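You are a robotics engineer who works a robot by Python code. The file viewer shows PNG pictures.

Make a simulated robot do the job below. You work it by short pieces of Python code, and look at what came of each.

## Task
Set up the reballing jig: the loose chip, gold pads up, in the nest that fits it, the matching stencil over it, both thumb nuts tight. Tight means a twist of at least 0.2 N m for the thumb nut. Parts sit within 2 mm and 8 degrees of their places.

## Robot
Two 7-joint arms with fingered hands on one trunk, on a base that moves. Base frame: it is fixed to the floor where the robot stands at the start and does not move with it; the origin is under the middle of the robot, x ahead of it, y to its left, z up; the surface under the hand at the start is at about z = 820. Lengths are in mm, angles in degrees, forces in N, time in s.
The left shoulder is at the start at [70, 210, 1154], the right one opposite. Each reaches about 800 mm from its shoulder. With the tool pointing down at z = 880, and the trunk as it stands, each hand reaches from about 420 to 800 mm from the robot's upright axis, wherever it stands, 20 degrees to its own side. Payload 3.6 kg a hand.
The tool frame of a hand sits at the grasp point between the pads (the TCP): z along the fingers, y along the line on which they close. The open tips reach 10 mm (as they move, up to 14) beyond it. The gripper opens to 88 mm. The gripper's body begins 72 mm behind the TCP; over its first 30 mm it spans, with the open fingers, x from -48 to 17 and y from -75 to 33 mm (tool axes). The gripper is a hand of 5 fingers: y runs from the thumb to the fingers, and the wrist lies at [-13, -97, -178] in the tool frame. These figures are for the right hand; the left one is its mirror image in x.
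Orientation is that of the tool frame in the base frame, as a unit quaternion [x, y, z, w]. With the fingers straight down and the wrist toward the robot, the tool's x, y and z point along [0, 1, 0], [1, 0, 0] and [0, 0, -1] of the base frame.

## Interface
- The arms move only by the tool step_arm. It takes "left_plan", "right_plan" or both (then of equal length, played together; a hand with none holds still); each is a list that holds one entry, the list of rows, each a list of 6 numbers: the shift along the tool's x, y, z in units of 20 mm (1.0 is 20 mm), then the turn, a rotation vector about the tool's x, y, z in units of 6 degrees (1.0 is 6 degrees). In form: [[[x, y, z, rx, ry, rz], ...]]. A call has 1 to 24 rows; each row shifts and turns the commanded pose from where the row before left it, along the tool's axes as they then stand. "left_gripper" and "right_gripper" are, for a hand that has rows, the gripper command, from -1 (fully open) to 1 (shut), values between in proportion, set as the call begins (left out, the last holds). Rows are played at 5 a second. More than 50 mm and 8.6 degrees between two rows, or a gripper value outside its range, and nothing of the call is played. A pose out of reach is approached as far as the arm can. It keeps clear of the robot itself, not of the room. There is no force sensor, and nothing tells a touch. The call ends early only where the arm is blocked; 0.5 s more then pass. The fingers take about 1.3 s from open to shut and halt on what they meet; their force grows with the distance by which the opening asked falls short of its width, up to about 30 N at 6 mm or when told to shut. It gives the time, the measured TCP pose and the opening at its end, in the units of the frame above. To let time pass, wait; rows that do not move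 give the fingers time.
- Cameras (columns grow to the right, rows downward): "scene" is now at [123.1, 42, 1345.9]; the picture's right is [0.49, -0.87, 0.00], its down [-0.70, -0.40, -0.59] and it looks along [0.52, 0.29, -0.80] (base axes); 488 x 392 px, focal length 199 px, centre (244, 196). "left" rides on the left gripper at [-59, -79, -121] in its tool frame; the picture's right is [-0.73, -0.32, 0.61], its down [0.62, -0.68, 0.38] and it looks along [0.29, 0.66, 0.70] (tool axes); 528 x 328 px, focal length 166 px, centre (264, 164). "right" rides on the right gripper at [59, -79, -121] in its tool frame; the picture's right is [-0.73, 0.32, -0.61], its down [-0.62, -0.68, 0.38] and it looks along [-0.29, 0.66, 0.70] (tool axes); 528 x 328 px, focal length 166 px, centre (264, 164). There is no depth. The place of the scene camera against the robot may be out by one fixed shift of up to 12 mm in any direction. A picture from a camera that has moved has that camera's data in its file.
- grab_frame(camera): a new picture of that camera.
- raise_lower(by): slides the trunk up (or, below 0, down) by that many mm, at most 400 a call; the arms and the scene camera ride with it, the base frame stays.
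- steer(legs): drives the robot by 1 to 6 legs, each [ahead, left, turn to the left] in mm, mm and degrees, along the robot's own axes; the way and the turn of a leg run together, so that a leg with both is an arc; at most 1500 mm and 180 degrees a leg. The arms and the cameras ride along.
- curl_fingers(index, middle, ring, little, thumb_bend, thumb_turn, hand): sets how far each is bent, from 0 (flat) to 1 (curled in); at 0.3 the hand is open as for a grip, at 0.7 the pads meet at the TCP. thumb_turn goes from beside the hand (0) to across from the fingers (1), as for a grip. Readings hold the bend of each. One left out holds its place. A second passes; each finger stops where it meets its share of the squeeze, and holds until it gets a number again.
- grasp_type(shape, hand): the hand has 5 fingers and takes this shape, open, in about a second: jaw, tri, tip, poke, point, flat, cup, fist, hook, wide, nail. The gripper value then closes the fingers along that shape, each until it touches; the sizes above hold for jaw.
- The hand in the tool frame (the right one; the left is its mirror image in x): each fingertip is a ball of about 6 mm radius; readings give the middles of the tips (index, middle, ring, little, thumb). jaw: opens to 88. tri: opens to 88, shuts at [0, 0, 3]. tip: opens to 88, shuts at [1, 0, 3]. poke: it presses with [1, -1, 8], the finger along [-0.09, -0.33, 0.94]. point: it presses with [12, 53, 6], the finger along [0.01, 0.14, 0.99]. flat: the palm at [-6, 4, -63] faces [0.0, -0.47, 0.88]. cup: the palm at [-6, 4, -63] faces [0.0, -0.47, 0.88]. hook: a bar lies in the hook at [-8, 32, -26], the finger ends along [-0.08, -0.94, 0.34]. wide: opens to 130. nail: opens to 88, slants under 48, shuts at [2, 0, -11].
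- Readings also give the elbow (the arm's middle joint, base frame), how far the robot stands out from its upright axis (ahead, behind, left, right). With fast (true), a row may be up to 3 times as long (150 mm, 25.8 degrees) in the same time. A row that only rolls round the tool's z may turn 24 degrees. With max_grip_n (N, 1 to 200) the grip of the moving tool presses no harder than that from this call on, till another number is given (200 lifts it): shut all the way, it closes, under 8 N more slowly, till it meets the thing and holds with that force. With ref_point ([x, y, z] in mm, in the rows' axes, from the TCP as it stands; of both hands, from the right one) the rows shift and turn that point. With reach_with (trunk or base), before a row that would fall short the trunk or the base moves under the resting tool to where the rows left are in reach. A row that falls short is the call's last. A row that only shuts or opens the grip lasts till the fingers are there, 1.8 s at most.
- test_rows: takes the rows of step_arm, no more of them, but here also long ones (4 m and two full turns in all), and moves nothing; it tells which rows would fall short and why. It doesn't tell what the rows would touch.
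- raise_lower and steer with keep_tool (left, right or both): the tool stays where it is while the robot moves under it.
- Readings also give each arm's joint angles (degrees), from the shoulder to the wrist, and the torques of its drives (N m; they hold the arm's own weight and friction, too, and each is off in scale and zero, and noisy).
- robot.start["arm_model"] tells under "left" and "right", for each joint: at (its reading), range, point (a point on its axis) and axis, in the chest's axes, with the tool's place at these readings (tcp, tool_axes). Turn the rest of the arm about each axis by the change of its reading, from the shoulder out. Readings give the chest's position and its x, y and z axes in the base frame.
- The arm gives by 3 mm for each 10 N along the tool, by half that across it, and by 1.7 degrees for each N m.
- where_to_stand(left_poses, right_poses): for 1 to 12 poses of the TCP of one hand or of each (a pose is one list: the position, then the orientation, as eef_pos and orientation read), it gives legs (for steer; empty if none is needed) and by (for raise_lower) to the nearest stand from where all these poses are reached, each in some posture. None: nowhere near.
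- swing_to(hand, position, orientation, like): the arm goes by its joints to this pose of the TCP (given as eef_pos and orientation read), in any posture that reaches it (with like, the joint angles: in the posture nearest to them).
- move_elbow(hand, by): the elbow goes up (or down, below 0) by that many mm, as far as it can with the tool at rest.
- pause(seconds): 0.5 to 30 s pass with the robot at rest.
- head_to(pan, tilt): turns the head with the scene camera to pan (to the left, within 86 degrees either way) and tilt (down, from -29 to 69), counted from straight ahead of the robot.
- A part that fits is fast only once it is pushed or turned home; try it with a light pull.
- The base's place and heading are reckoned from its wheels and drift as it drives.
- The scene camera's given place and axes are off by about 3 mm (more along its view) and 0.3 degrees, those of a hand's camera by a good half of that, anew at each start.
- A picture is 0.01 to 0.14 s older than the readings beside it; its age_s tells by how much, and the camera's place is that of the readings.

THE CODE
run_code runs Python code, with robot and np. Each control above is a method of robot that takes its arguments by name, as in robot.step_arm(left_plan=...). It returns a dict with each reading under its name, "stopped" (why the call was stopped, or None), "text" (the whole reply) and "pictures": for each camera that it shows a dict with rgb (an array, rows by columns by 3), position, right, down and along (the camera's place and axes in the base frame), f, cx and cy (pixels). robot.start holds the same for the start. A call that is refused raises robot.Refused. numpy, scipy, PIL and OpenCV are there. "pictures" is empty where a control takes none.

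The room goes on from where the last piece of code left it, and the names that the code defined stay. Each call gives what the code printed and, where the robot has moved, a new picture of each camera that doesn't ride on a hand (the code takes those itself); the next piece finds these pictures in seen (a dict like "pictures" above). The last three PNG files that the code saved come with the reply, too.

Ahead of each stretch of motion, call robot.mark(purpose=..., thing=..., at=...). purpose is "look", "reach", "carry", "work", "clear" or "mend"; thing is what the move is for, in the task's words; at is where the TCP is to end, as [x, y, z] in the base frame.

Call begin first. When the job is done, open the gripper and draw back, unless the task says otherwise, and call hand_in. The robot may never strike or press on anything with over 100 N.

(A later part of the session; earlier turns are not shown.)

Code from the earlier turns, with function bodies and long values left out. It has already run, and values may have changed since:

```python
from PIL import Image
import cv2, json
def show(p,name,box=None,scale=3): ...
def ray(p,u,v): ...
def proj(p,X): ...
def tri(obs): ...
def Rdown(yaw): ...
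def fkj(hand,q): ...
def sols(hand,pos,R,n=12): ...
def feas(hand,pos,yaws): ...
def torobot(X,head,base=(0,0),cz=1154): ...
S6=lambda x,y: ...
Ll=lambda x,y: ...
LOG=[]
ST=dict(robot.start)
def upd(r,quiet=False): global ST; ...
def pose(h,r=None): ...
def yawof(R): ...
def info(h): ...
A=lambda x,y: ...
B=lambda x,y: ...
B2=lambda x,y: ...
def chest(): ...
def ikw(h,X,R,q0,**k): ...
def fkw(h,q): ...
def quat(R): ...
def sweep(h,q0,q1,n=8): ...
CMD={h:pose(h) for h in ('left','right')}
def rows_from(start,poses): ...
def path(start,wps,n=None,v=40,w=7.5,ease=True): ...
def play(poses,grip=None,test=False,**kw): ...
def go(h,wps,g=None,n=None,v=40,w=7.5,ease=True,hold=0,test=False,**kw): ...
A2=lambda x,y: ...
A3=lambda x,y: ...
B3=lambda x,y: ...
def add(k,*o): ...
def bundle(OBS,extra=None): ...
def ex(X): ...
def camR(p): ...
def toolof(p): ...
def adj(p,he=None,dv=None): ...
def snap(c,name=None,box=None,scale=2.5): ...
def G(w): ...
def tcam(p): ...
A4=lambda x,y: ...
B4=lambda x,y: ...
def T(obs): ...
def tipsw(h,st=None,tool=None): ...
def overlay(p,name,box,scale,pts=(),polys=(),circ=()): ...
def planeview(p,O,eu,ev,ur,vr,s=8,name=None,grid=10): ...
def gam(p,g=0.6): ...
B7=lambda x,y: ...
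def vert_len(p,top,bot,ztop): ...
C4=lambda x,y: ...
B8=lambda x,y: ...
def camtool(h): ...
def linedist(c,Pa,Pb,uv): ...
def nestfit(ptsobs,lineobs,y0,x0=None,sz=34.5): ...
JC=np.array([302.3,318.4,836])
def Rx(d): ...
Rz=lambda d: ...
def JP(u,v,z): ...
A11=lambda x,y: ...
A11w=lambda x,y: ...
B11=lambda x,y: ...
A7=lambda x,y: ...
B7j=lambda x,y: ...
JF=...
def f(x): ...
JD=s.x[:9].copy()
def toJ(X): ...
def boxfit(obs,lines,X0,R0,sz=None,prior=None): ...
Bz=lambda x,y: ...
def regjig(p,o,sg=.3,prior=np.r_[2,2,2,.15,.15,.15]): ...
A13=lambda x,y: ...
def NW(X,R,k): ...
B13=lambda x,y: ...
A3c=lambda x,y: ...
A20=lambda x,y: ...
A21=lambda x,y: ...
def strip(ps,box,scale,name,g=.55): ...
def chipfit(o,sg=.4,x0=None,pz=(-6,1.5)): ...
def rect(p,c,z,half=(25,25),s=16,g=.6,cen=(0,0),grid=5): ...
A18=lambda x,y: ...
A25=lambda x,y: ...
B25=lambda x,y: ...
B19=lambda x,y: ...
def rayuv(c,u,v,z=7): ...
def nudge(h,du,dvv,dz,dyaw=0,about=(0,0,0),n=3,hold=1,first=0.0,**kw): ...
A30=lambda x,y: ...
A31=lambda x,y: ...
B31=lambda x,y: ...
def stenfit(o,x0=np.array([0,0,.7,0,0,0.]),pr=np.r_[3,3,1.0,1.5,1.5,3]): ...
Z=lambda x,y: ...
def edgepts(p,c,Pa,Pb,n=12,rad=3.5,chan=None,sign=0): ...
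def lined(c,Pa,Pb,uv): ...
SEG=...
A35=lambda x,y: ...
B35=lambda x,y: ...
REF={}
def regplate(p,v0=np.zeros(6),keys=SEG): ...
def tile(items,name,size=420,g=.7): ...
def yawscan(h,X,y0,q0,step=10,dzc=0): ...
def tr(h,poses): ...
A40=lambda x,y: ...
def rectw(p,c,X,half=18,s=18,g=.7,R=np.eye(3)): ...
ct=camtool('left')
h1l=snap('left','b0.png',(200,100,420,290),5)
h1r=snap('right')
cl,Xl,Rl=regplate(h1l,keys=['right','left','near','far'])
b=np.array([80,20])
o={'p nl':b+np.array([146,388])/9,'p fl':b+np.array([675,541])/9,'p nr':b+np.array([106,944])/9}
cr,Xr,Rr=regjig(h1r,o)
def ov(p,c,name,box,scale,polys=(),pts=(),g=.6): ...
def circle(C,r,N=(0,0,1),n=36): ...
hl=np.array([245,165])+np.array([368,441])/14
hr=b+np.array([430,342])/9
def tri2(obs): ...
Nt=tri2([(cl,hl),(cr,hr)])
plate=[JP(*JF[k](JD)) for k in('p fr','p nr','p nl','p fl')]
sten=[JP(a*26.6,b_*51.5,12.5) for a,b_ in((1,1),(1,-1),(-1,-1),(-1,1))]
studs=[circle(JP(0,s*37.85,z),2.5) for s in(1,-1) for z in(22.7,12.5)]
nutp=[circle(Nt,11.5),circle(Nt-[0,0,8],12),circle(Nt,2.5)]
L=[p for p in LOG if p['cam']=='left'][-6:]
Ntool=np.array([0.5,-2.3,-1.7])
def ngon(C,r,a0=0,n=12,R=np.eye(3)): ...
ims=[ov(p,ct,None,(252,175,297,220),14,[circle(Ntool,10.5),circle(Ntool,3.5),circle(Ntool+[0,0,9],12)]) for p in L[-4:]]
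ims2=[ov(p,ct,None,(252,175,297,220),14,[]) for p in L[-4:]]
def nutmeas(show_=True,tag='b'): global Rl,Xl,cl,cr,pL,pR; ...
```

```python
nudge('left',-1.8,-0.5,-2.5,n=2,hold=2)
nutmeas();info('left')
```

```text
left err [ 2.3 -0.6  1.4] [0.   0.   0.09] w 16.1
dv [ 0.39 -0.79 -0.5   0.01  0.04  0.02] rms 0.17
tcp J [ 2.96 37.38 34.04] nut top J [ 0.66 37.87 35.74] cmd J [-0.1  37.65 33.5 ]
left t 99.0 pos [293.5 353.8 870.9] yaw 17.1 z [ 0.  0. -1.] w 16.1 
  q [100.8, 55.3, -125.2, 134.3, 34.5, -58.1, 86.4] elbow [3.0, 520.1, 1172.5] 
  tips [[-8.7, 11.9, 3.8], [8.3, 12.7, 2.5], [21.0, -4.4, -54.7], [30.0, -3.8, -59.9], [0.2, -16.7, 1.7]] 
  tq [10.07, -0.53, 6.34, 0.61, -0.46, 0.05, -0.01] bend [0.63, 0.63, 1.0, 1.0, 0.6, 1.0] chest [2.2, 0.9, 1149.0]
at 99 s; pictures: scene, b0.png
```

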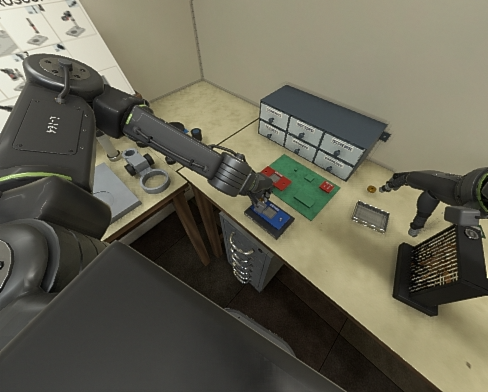

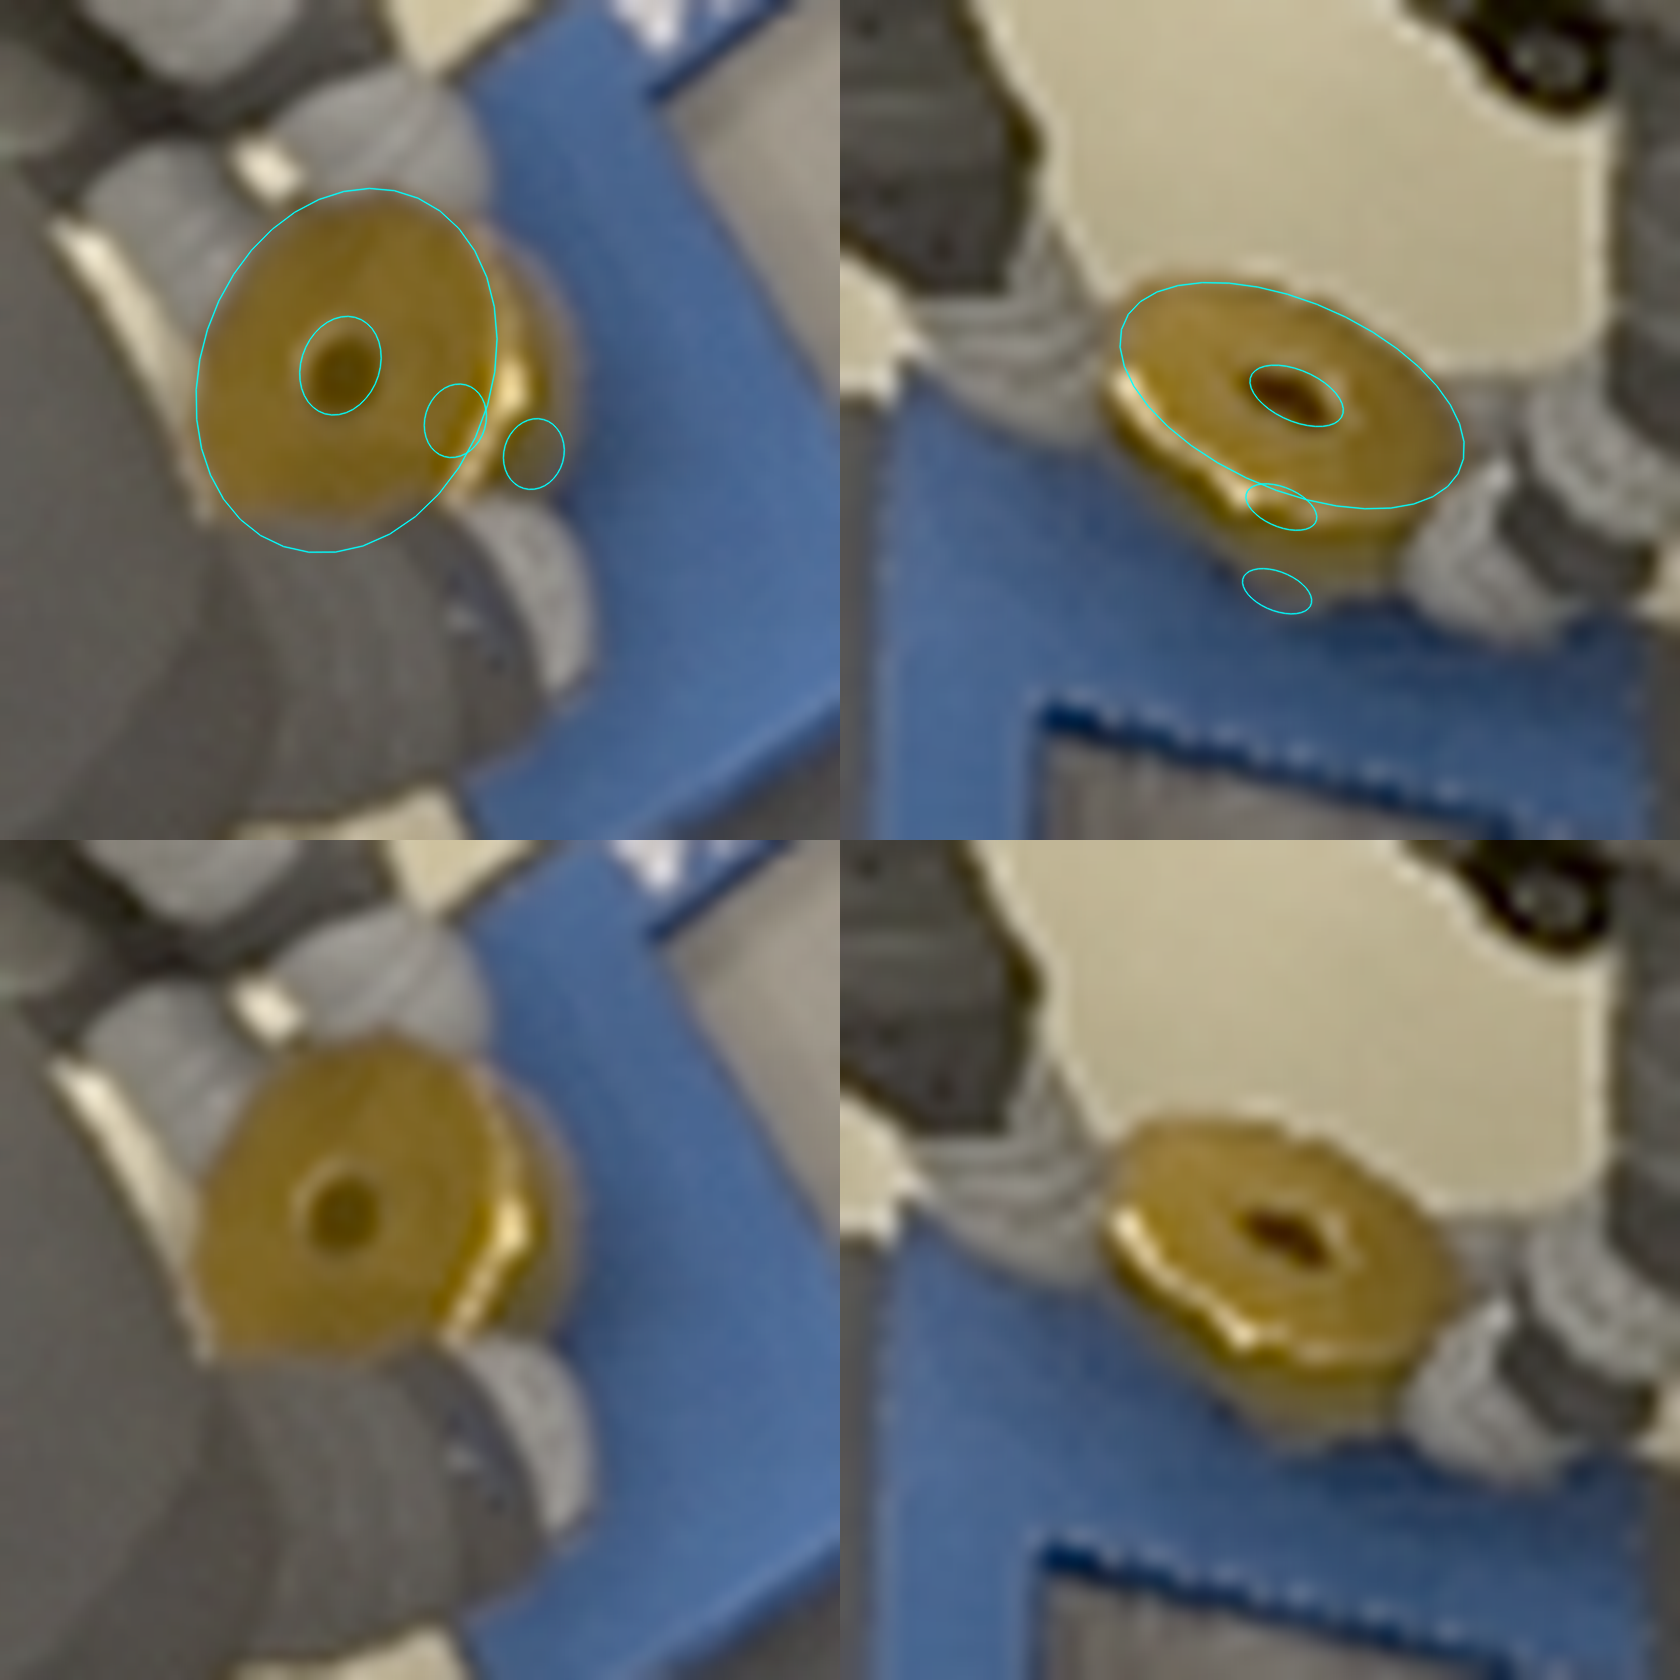

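```python
nudge('left',-0.4,0,-3.5,n=2,hold=2)
nutmeas();info('left')
```

```text
left err [ 2.3 -1.1  1.2] [0.   0.   0.09] w 16.1
dv [ 1.3  -0.12 -0.39  0.01  0.05  0.04] rms 0.16
tcp J [ 3.06 37.01 30.53] nut top J [ 0.76 37.5  32.23] cmd J [-0.5  37.65 30.  ]
left t 99.9 pos [293.1 353.2 867.2] yaw 17.1 z [ 0.  0. -1.] w 16.1 
  q [100.1, 55.1, -125.2, 134.1, 33.7, -58.1, 86.8] elbow [1.3, 522.7, 1167.6] 
  tips [[-8.7, 11.9, 3.8], [8.3, 12.7, 2.5], [21.0, -4.4, -54.7], [30.0, -3.8, -59.9], [0.2, -16.7, 1.7]] 
  tq [9.73, -1.25, 6.28, 0.78, -0.48, -0.04, 0.02] bend [0.64, 0.63, 1.0, 1.0, 0.6, 1.0] chest [2.4, 0.8, 1149.0]
at 100 s; pictures: scene, b0.png
```

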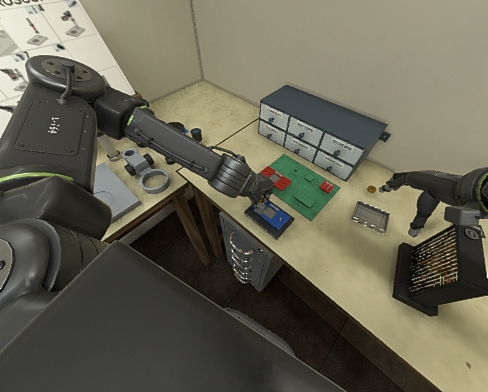

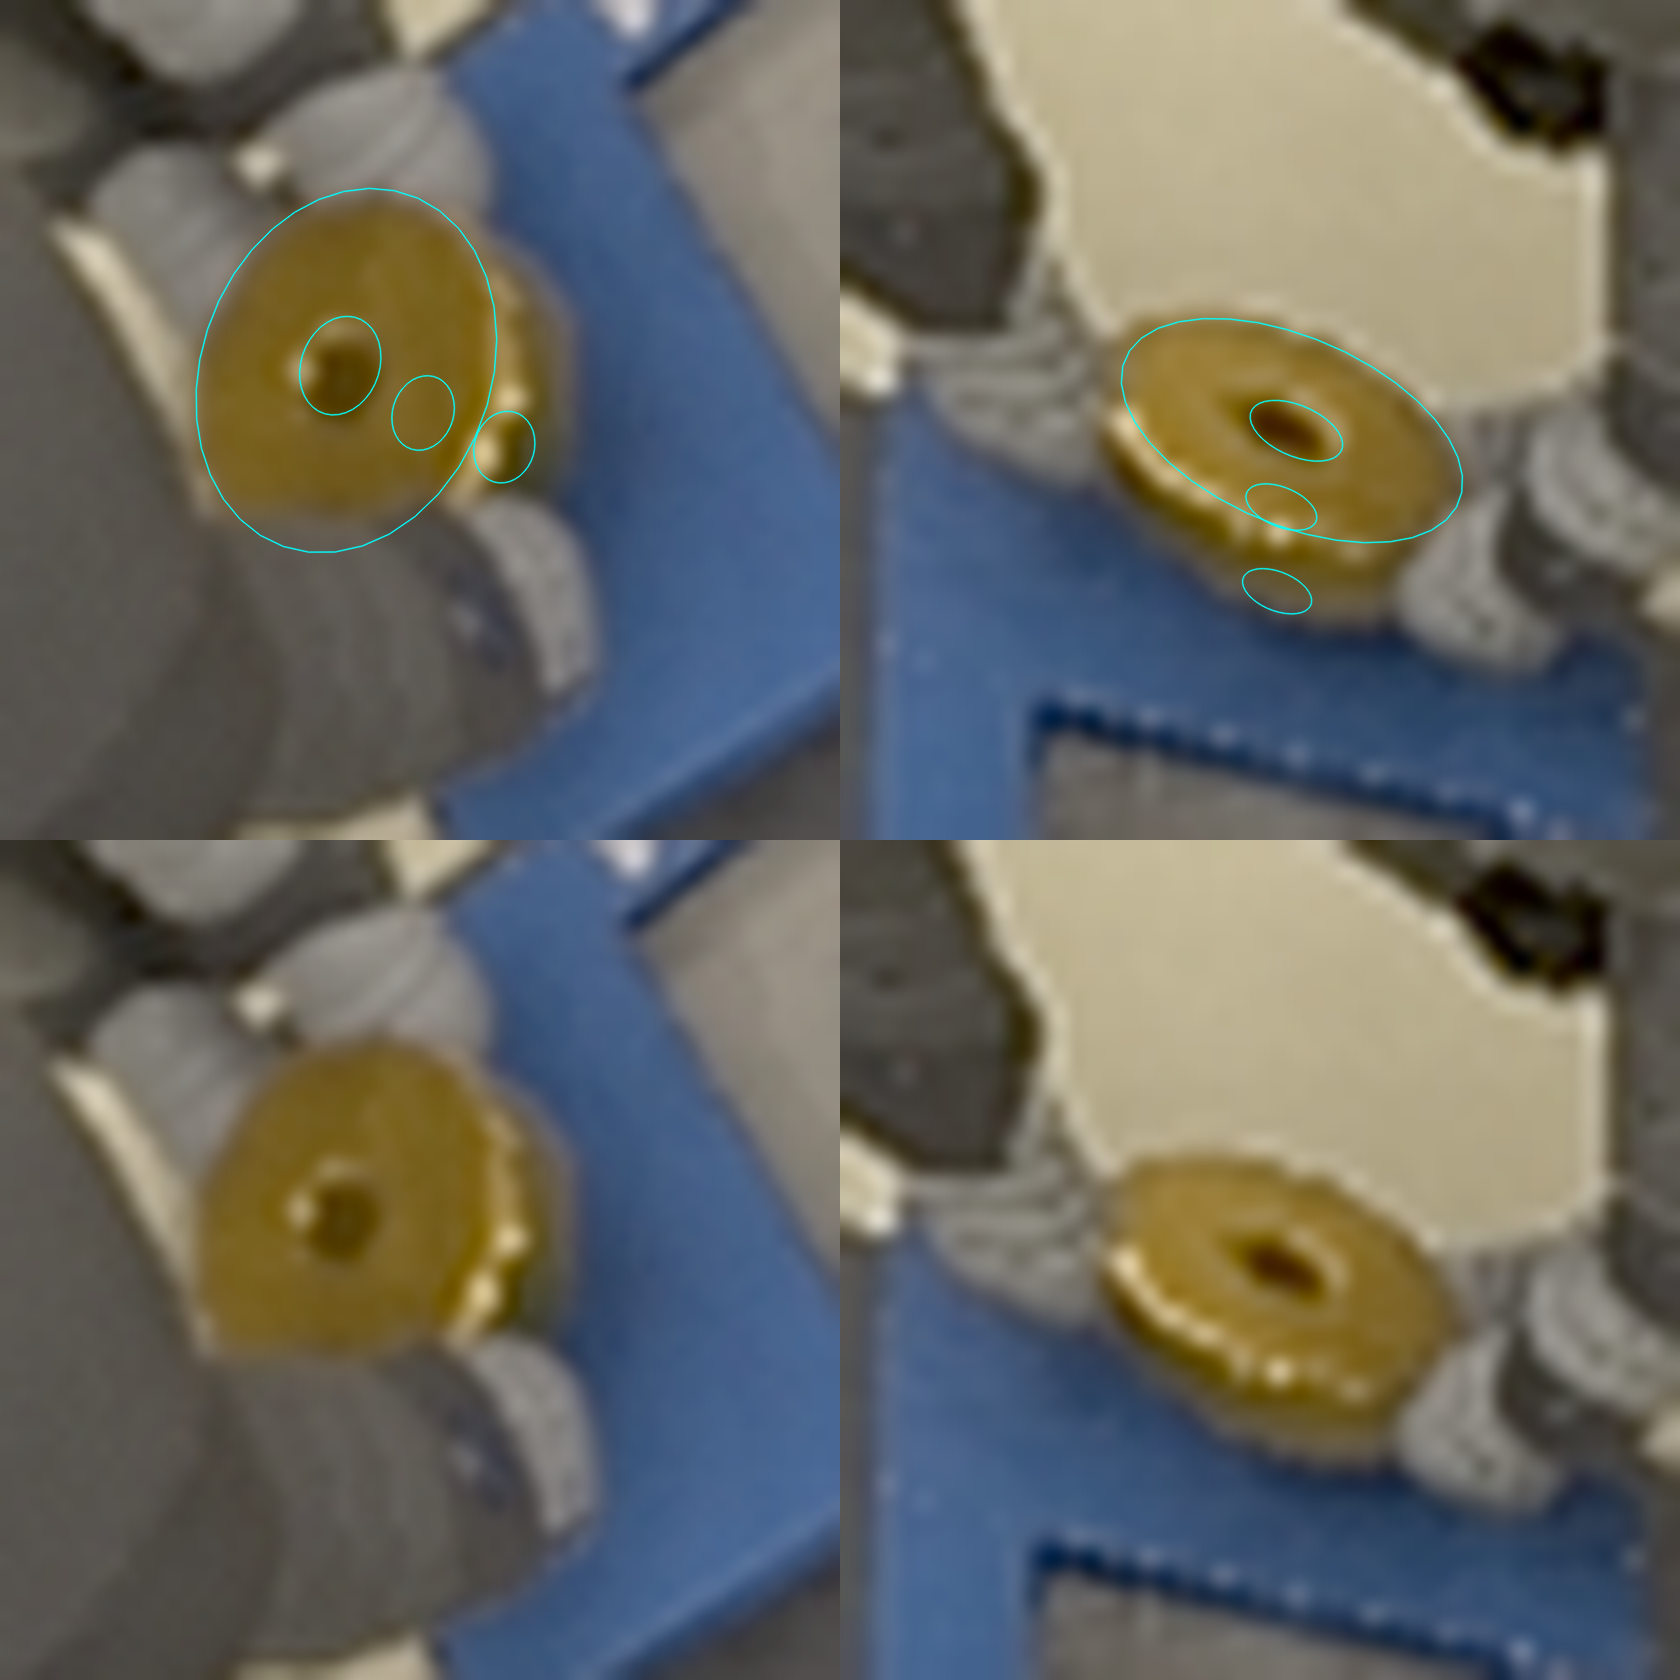

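```python
nudge('left',-0.2,0.1,-2.5,n=2,hold=2)
nutmeas();info('left')
```

```text
left err [ 2.1 -0.5  2.2] [ 0.09 -0.07  0.15] w 16.2
dv [ 0.92  0.58 -0.67  0.02  0.04 -0.04] rms 0.14
tcp J [ 3.01 36.91 29.44] nut top J [ 0.71 37.4  31.14] cmd J [-0.7  37.75 27.5 ]
left t 100.8 pos [292.7 353.8 865.7] yaw 17.2 z [ 0.001  0.002 -1.   ] w 16.2 
  q [99.8, 55.1, -125.2, 134.1, 33.2, -58.1, 87.0] elbow [1.9, 518.0, 1168.2] 
  tips [[-8.7, 11.9, 3.8], [8.3, 12.7, 2.5], [21.0, -4.4, -54.7], [30.0, -3.8, -59.9], [0.2, -16.7, 1.7]] 
  tq [7.53, -1.29, 3.32, 1.42, 0.44, 0.02, -0.02] bend [0.64, 0.63, 1.0, 1.0, 0.6, 1.0] chest [2.3, 0.7, 1149.1]
at 101 s; pictures: scene, b0.png
```

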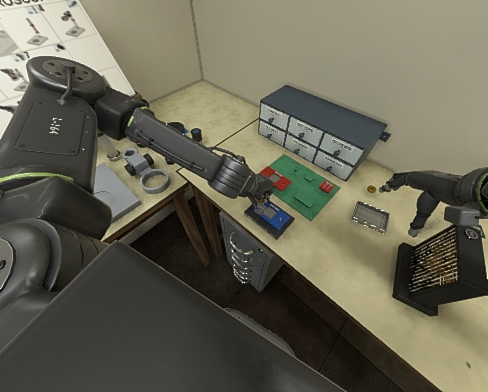

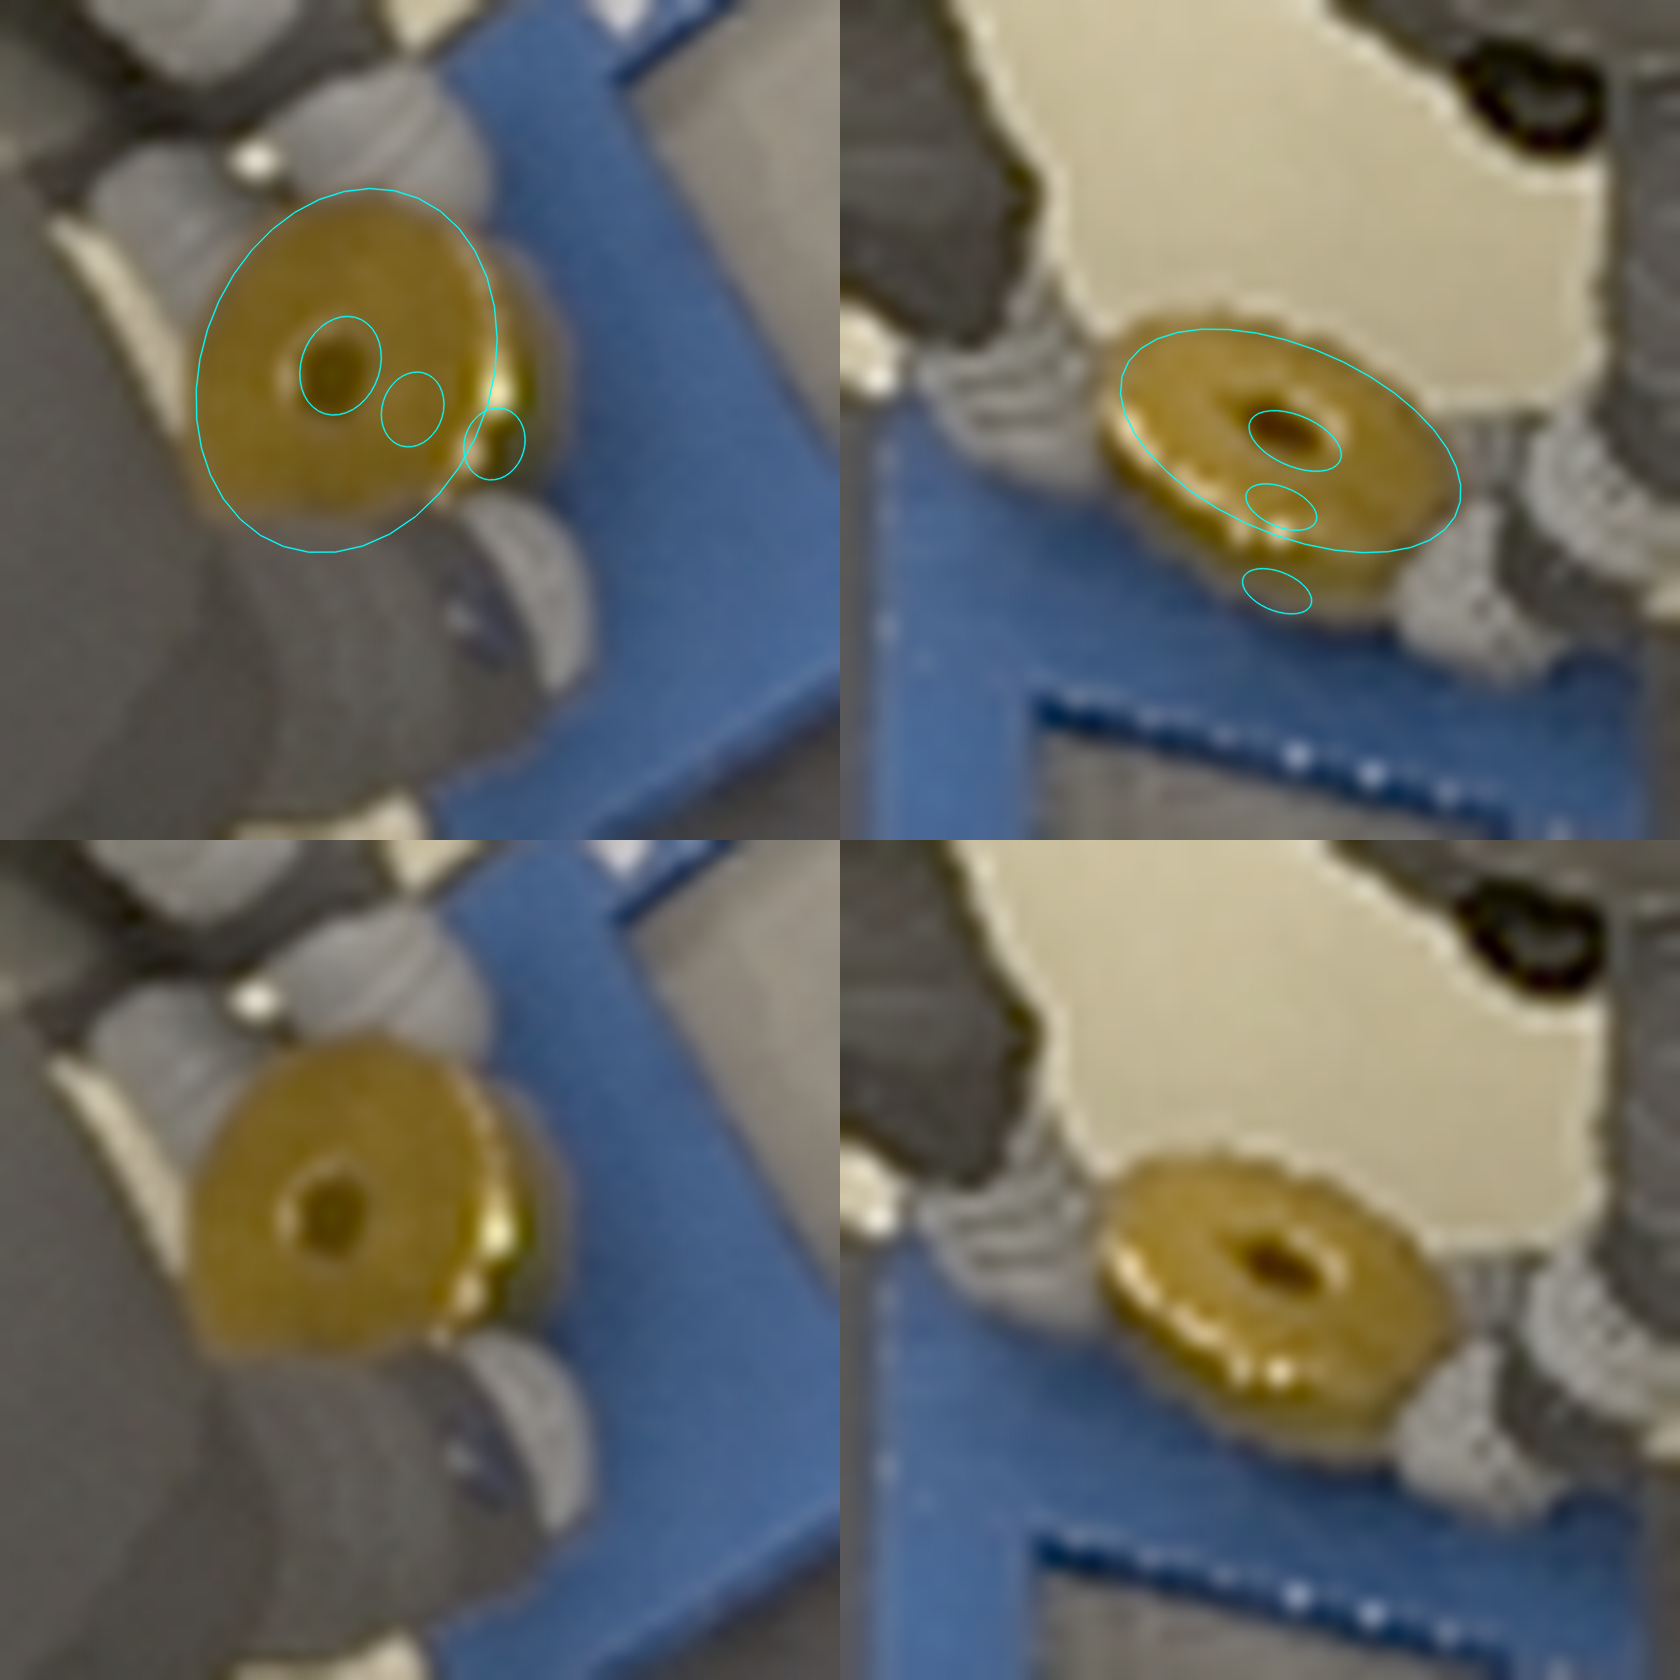

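```python
q=np.array(ST['left_joints'] if 'left_joints' in ST else [99.8, 55.1, -125.2, 134.1, 33.2, -58.1, 87.0]);print([k for k in ST if 'left' in k])
X0=CMD['left'][0]
for sg,end in((-1,-150),(1,130)):
    qq=q.copy()
    for y in range(17,end,sg*12):
        qq,e=ikw('left',X0,Rdown(y),qq,it=60,margin=1);p,R,ps=fkw('left',qq)
        print(y,qq.round(0),round(e,1),'elbow',ps[3].round(0),'wrist',ps[5].round(0))
print([ (j['range']) for j in robot.start['arm_model']['left']['joints']] if 'joints' in robot.start['arm_model']['left'] else robot.start['arm_model']['left'])
```

```text
['left_eef_pos', 'left_orientation', 'left_gripper_width', 'left_shape', 'left_bend', 'left_fingertips', 'left_joint angles', 'left_joint torques', 'left_elbow', "left joints allow a turn about the tool's z of", 'trunk travel left (down, up)']
17 [ 100.   56. -126.  134.   33.  -57.   86.] 0.1 elbow [1.000e+00 5.190e+02 1.165e+03] wrist [ 194.  338. 1041.]
5 [ 103.   58. -129.  132.   36.  -46.   73.] 0.1 elbow [ -13.  520. 1172.] wrist [ 193.  358. 1041.]
-7 [ 107.   58. -134.  129.   43.  -35.   57.] 0.2 elbow [ -17.  520. 1184.] wrist [ 196.  379. 1041.]
-19 [ 114.   55. -142.  125.   55.  -23.   39.] 0.0 elbow [  -8.  515. 1207.] wrist [ 203.  398. 1041.]
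-31 [ 117.   52. -146.  121.   86.  -16.    2.] 0.1 elbow [   2.  511. 1219.] wrist [ 214.  415. 1041.]
-43 [ 111.   55. -137.  117.  111.  -24.  -35.] 0.0 elbow [  -4.  516. 1197.] wrist [ 228.  430. 1041.]
-55 [ 104.   56. -128.  112.  121.  -34.  -55.] 0.0 elbow [-1.000e+00  5.180e+02  1.179e+03] wrist [ 245.  441. 1041.]
-67 [ 100.   54. -123.  107.  127.  -43.  -69.] 0.1 elbow [  10.  517. 1169.] wrist [ 264.  448. 1041.]
-79 [  97.   51. -120.  103.  130.  -52.  -81.] 0.1 elbow [  26.  514. 1163.] wrist [ 284.  452. 1041.]
-91 [  96.   48. -118.   98.  132.  -60.  -91.] 0.0 elbow [  44.  510. 1159.] wrist [ 305.  451. 1041.]
-103 [  95.   44. -117.   94.  132.  -68. -101.] 0.0 elbow [  62.  504. 1157.] wrist [ 325.  446. 1041.]
-115 [  94.   41. -116.   91.  131.  -75. -109.] 0.0 elbow [  80.  496. 1156.] wrist [ 343.  437. 1041.]
-127 [  95.   37. -118.   89.  131.  -80. -118.] 0.0 elbow [  99.  487. 1161.] wrist [ 359.  424. 1041.]
-139 [ 102.   29. -129.   88.  137.  -80. -131.] 0.1 elbow [ 127.  467. 1191.] wrist [ 372.  408. 1041.]
17 [ 100.   56. -126.  134.   33.  -57.   86.] 0.1 elbow [1.000e+00 5.190e+02 1.165e+03] wrist [ 194.  338. 1041.]
29 [  97.   52. -123.  134.   33.  -68.   98.] 0.1 elbow [  19.  516. 1160.] wrist [ 200.  318. 1041.]
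41 [  95.   48. -120.  134.   36.  -78.  109.] 0.1 elbow [  40.  511. 1154.] wrist [ 209.  300. 1041.]
53 [ 105.   39. -130.  132.   43.  -80.  128.] 0.0 elbow [  83.  491. 1195.] wrist [ 222.  285. 1041.]
65 [ 110.   30. -135.  129.   53.  -80.  142.] 0.1 elbow [ 117.  467. 1223.] wrist [ 238.  272. 1041.]
77 [ 112.   24. -137.  126.   63.  -80.  152.] 0.0 elbow [ 139.  446. 1237.] wrist [ 257.  263. 1041.]
89 [ 113.   20. -137.  122.   73.  -80.  160.] 0.0 elbow [ 154.  430. 1244.] wrist [ 276.  258. 1041.]
101 [ 113.   17. -138.  117.   82.  -80.  166.] 0.0 elbow [ 165.  418. 1248.] wrist [ 297.  257. 1041.]
113 [ 113.   14. -139.  113.   91.  -80.  171.] 0.0 elbow [ 173.  408. 1249.] wrist [ 317.  260. 1041.]
125 [ 118.    7. -146.  107.  107.  -73.  171.] 5.6 elbow [ 189.  375. 1271.] wrist [ 341.  271. 1043.]
{'at': [-66.39, 67.92, 95.1, 125.72, 89.8, -80.94, 13.84], 'range': [[-66.0, 170.0], [-23.0, 147.0], [-147.0, 147.0], [2.0, 144.0], [-164.0, 164.0], [-81.0, 81.0], [-172.0, 172.0]], 'point': [[67.7, 140.4, 0.5], [67.7, 208.3, 0.6], [36.0, 293.6, -13.1], [-14.3, 503.5, -32.1], [71.3, 509.6, 14.5], [241.2, 462.5, 104.7], [274.5, 462.5, 61.0]], 'axis': [[0.0, -1.0, -0.0017], [0.4023, 0.0016, -0.9155], [0.3441, -0.9269, 0.1496], [0.4761, 0.0349, -0.8787], [-0.8579, 0.2379, -0.4554], [-0.1915, -0.9705, -0.1462], [-0.6059, -0.0003, 0.7955]], 'slides': [False, False, False, False, False, False, False], 'tcp': [339.0, 450.0, -72.6], 'tool_axes': [[0.0012, 1.0, 0.0014], [1.0, -0.0013, 0.0052], [0.0052, 0.0013, -1.0]]}
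at 101 s; pictures: none, as the robot has not moved
```

```python
print(ST["left joints allow a turn about the tool's z of"])
NO=np.array([0.5,-2.3,0])
AX=JP(-2.4,38.3,0)
def axpose(yaw,z,ax=None,no=None):
    ax=AX if ax is None else ax;no=NO if no is None else no
    R=Rdown(yaw);p=np.array([ax[0],ax[1],z])-R@no;return p,R
z0=CMD['left'][0][2]
poses=[axpose(y,z0) for y in np.linspace(17,-115,17)[1:]]
poses+=[poses[-1]]
tr('left',poses)
robot.mark(purpose='work',thing='thumb nut',at=[float(v) for v in poses[-1][0]])
r=play({'left':poses});print(r['stopped']);info('left')
pL=snap('left','b0.png',(170,90,400,300),5);pR=snap('right');show(gam(pR,.6),'b1.png',(80,20,180,140),9)
```

```text
[40.0, -100.0]
every row is in reach
left err [2.2 1.7 1.6] [-0.16 -0.2   0.04] w 15.7
None
left t 104.7 pos [289.6 354.2 865.1] yaw -115.0 z [ 0.003 -0.003 -1.   ] w 15.7 
  q [92.8, 41.9, -113.2, 93.1, 129.3, -75.5, -107.0] elbow [74.3, 500.7, 1149.3] 
  tips [[-6.9, 11.1, 2.9], [6.8, 13.0, 2.8], [21.0, -4.4, -54.7], [30.0, -3.8, -59.9], [0.5, -18.5, 2.3]] 
  tq [12.28, -0.59, 5.23, 0.34, 0.39, -0.45, 0.03] bend [0.65, 0.64, 1.0, 1.0, 0.6, 1.0] chest [4.3, 0.4, 1150.2]
at 105 s; pictures: scene, b0.png, b1.png
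```

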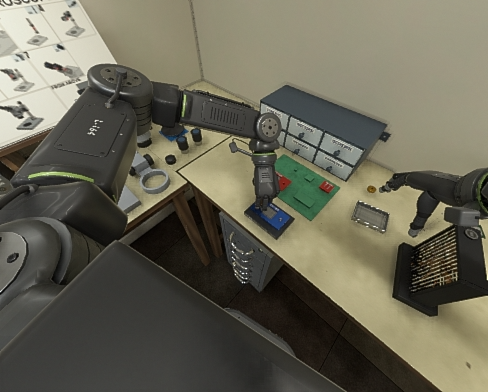

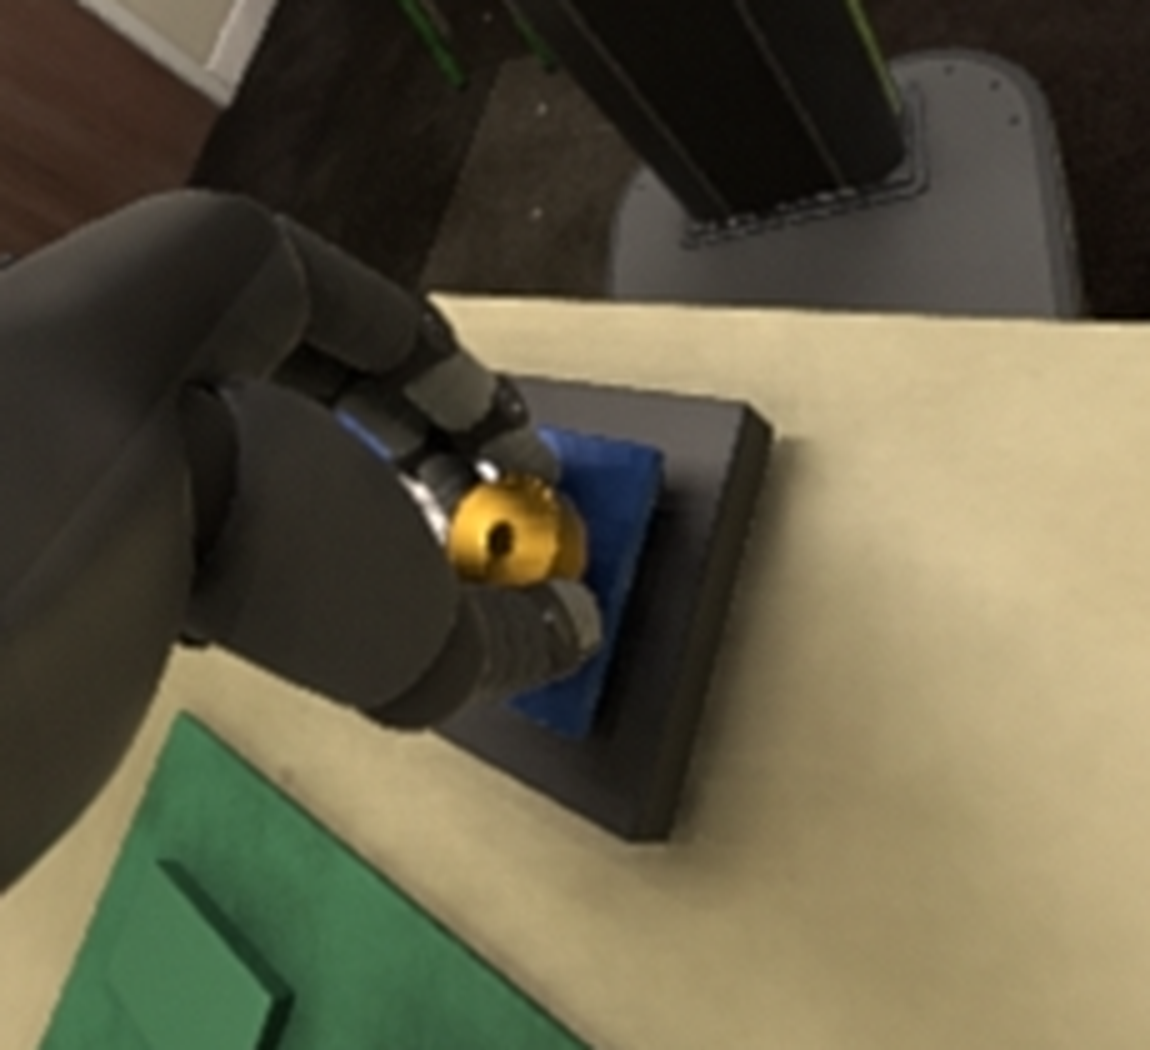

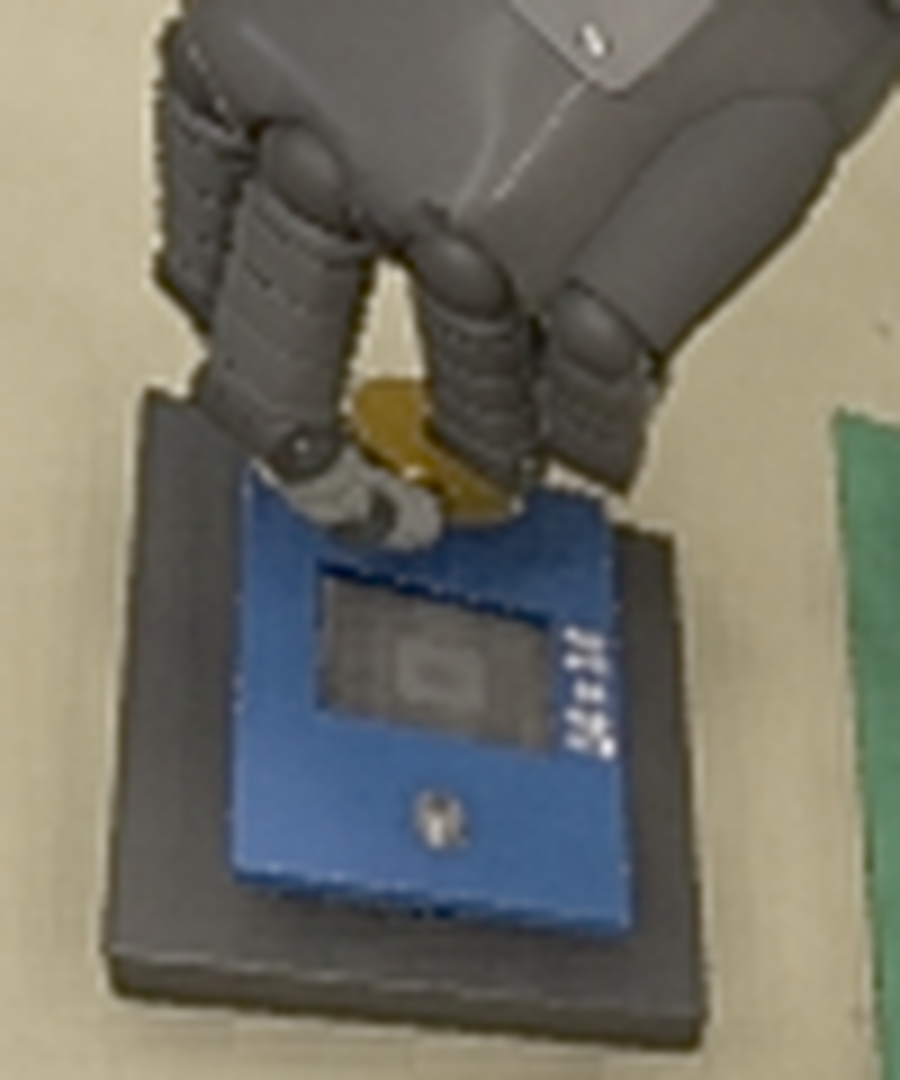

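```python
b=np.array([170,90])
o={'p nl':b+np.array([747,402])/5,'p fl':b+np.array([630,841])/5}
c2,X2,R2=regjig(pL,o)
print(toJ(X2),toJ(CMD['left'][0]))
ov(pL,c2,'b0.png',(240,150,340,270),10,[plate,sten]+[circle(JP(0,37.85,z),r_) for z,r_ in((32.2,11.8),(32.2,3.2))],g=.8)
ov(pL,c2,'b1.png',(250,175,300,220),20,[],g=1)
ov(pR,cr,'b2.png',(105,45,150,90),20,[circle(JP(0,37.85,z),r_) for z,r_ in((32.2,11.8),(32.2,3.2))]);
```

```text
dv [ 1.03 -1.43 -1.11 -0.01 -0.    0.  ] res [-0.   0.1  0.  -0.1]
[-3.92558568 36.67785152 28.73667851] [-4.31057281 36.9253322  27.5       ]
at 105 s; pictures: b0.png, b1.png, b2.png
```

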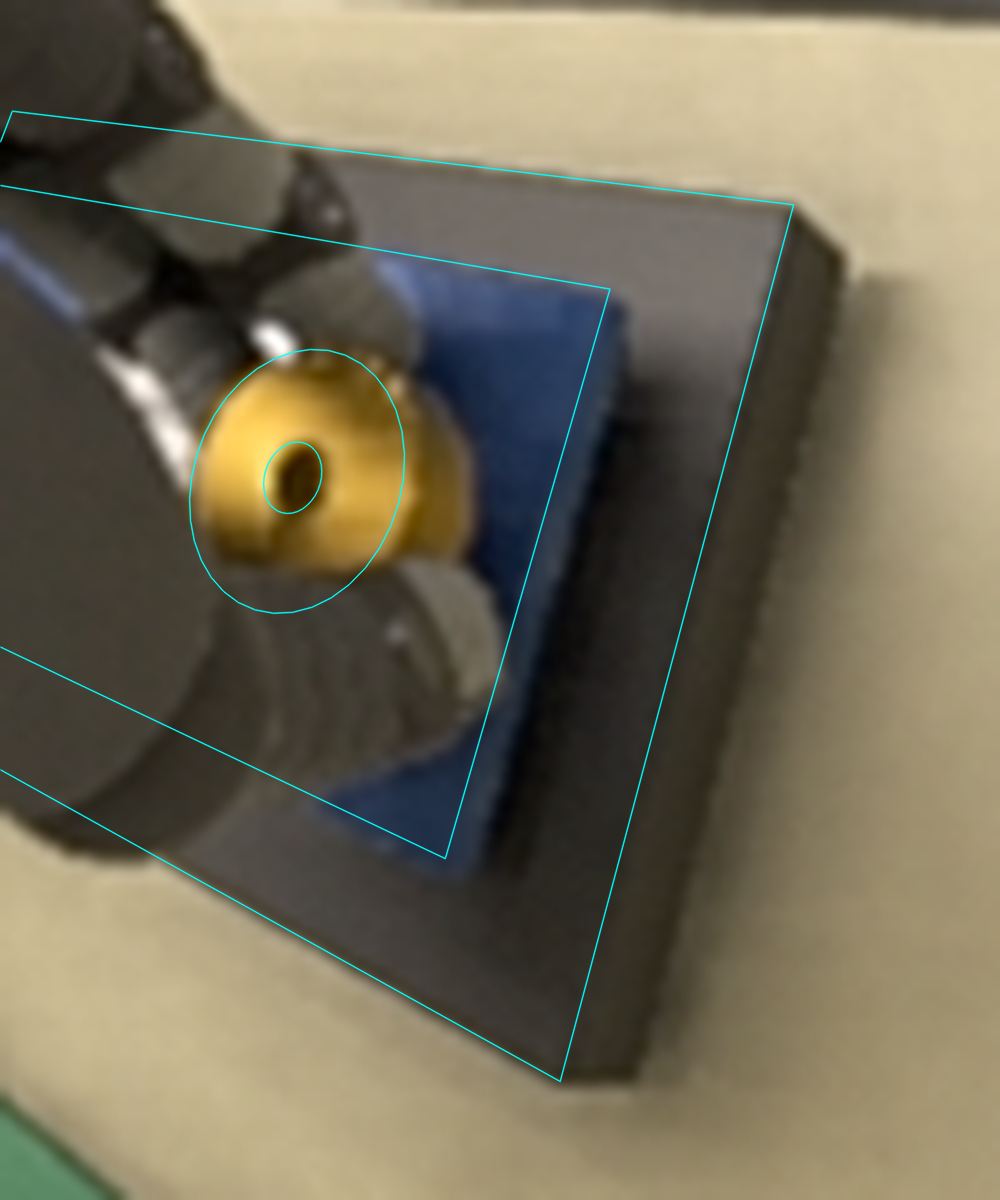

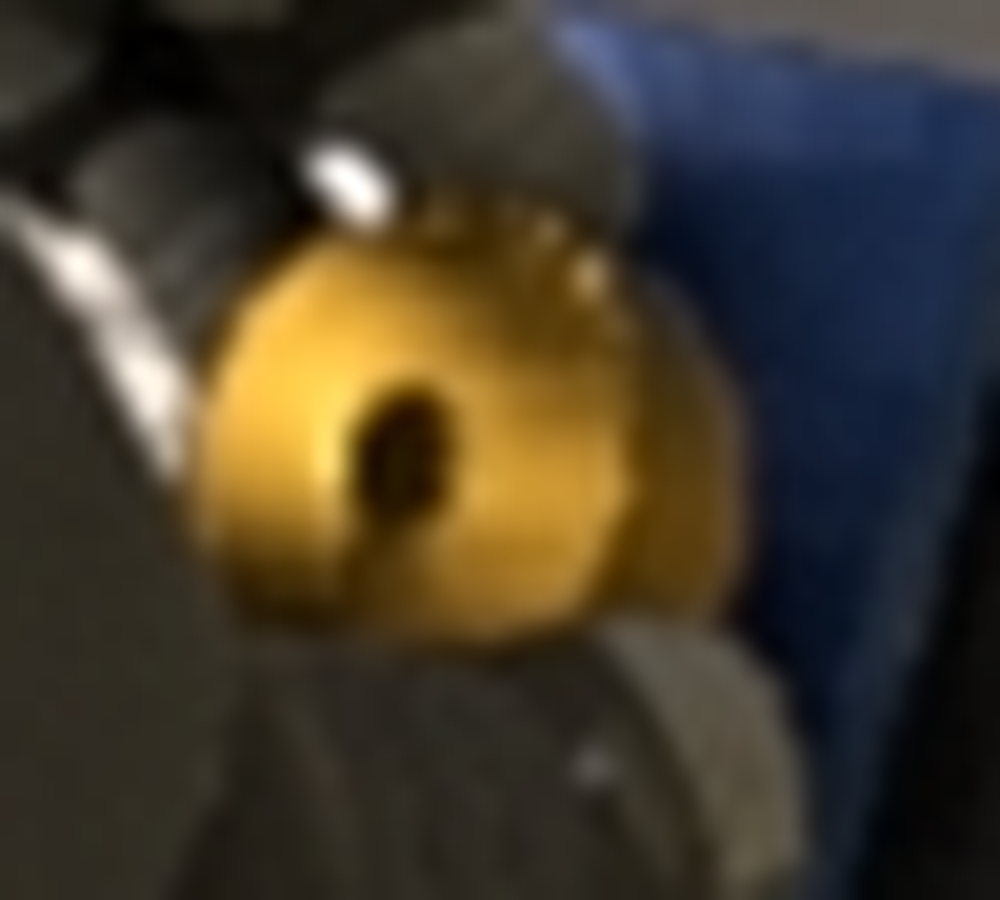

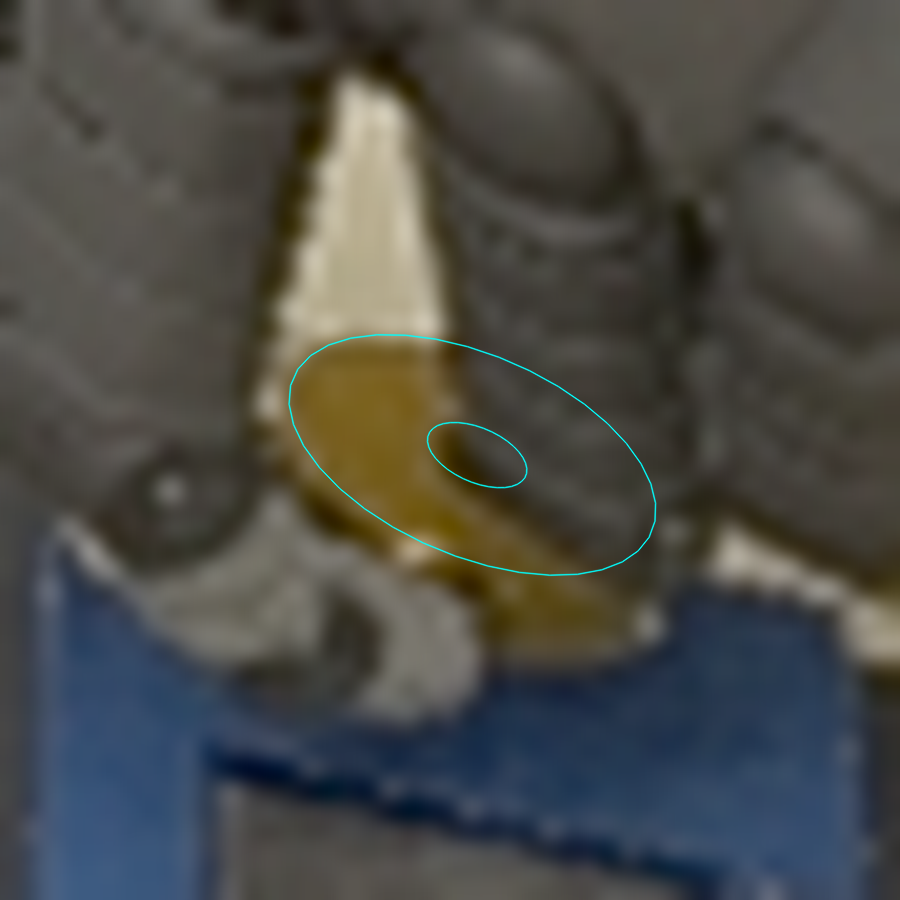

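```python
AX=JP(-1.4,37.85,0);NO=np.zeros(3)
def rolls(y0,y1,z,step,ax=None):
    n=int(np.ceil(abs(y1-y0)/step));t=np.arange(1,n+1)/n
    return [axpose(y0+(y1-y0)*ti,z,ax) for ti in t]
def rollplan(y0,y1,z,step,ax=None):
    # ease in and out by half steps
    n=int(np.ceil(abs(y1-y0)/step))+1;w=np.ones(n);w[0]=w[-1]=.5;t=np.cumsum(w)/w.sum()
    return [axpose(y0+(y1-y0)*ti,z,ax) for ti in t]
z1=836+29.0
poses=[CMD['left'],axpose(-115,z1)]+rollplan(-115,65,z1,20)
tr('left',poses)
robot.mark(purpose='work',thing='thumb nut',at=[float(v) for v in poses[-1][0]])
r=play({'left':poses+[poses[-1]]},{'left':G(38)});print(r['stopped']);info('left')
pL=snap('left','b0.png',(200,60,430,270),5);pR=snap('right');show(gam(pR,.6),'b1.png',(80,20,180,140),9)
```

```text
every row is in reach
left err [ 0.8 -0.2  1.5] [-0.2   0.16  0.18] w 37.6
None
left t 108.8 pos [290.7 354.  866.5] yaw 65.2 z [-0.003 -0.003 -1.   ] w 37.6 
  q [109.1, 30.7, -133.6, 130.0, 53.5, -81.2, 141.7] elbow [116.7, 471.9, 1219.6] 
  tips [[-7.9, 25.5, 2.8], [7.2, 24.8, 2.7], [20.9, -5.5, -47.0], [29.7, -6.9, -52.1], [0.3, -25.8, 3.3]] 
  tq [11.61, -1.02, 5.6, -0.27, -0.3, -0.38, -0.01] bend [0.52, 0.53, 0.95, 0.96, 0.53, 1.0] chest [2.8, 1.8, 1149.2]
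at 109 s; pictures: scene, b0.png, b1.png
```

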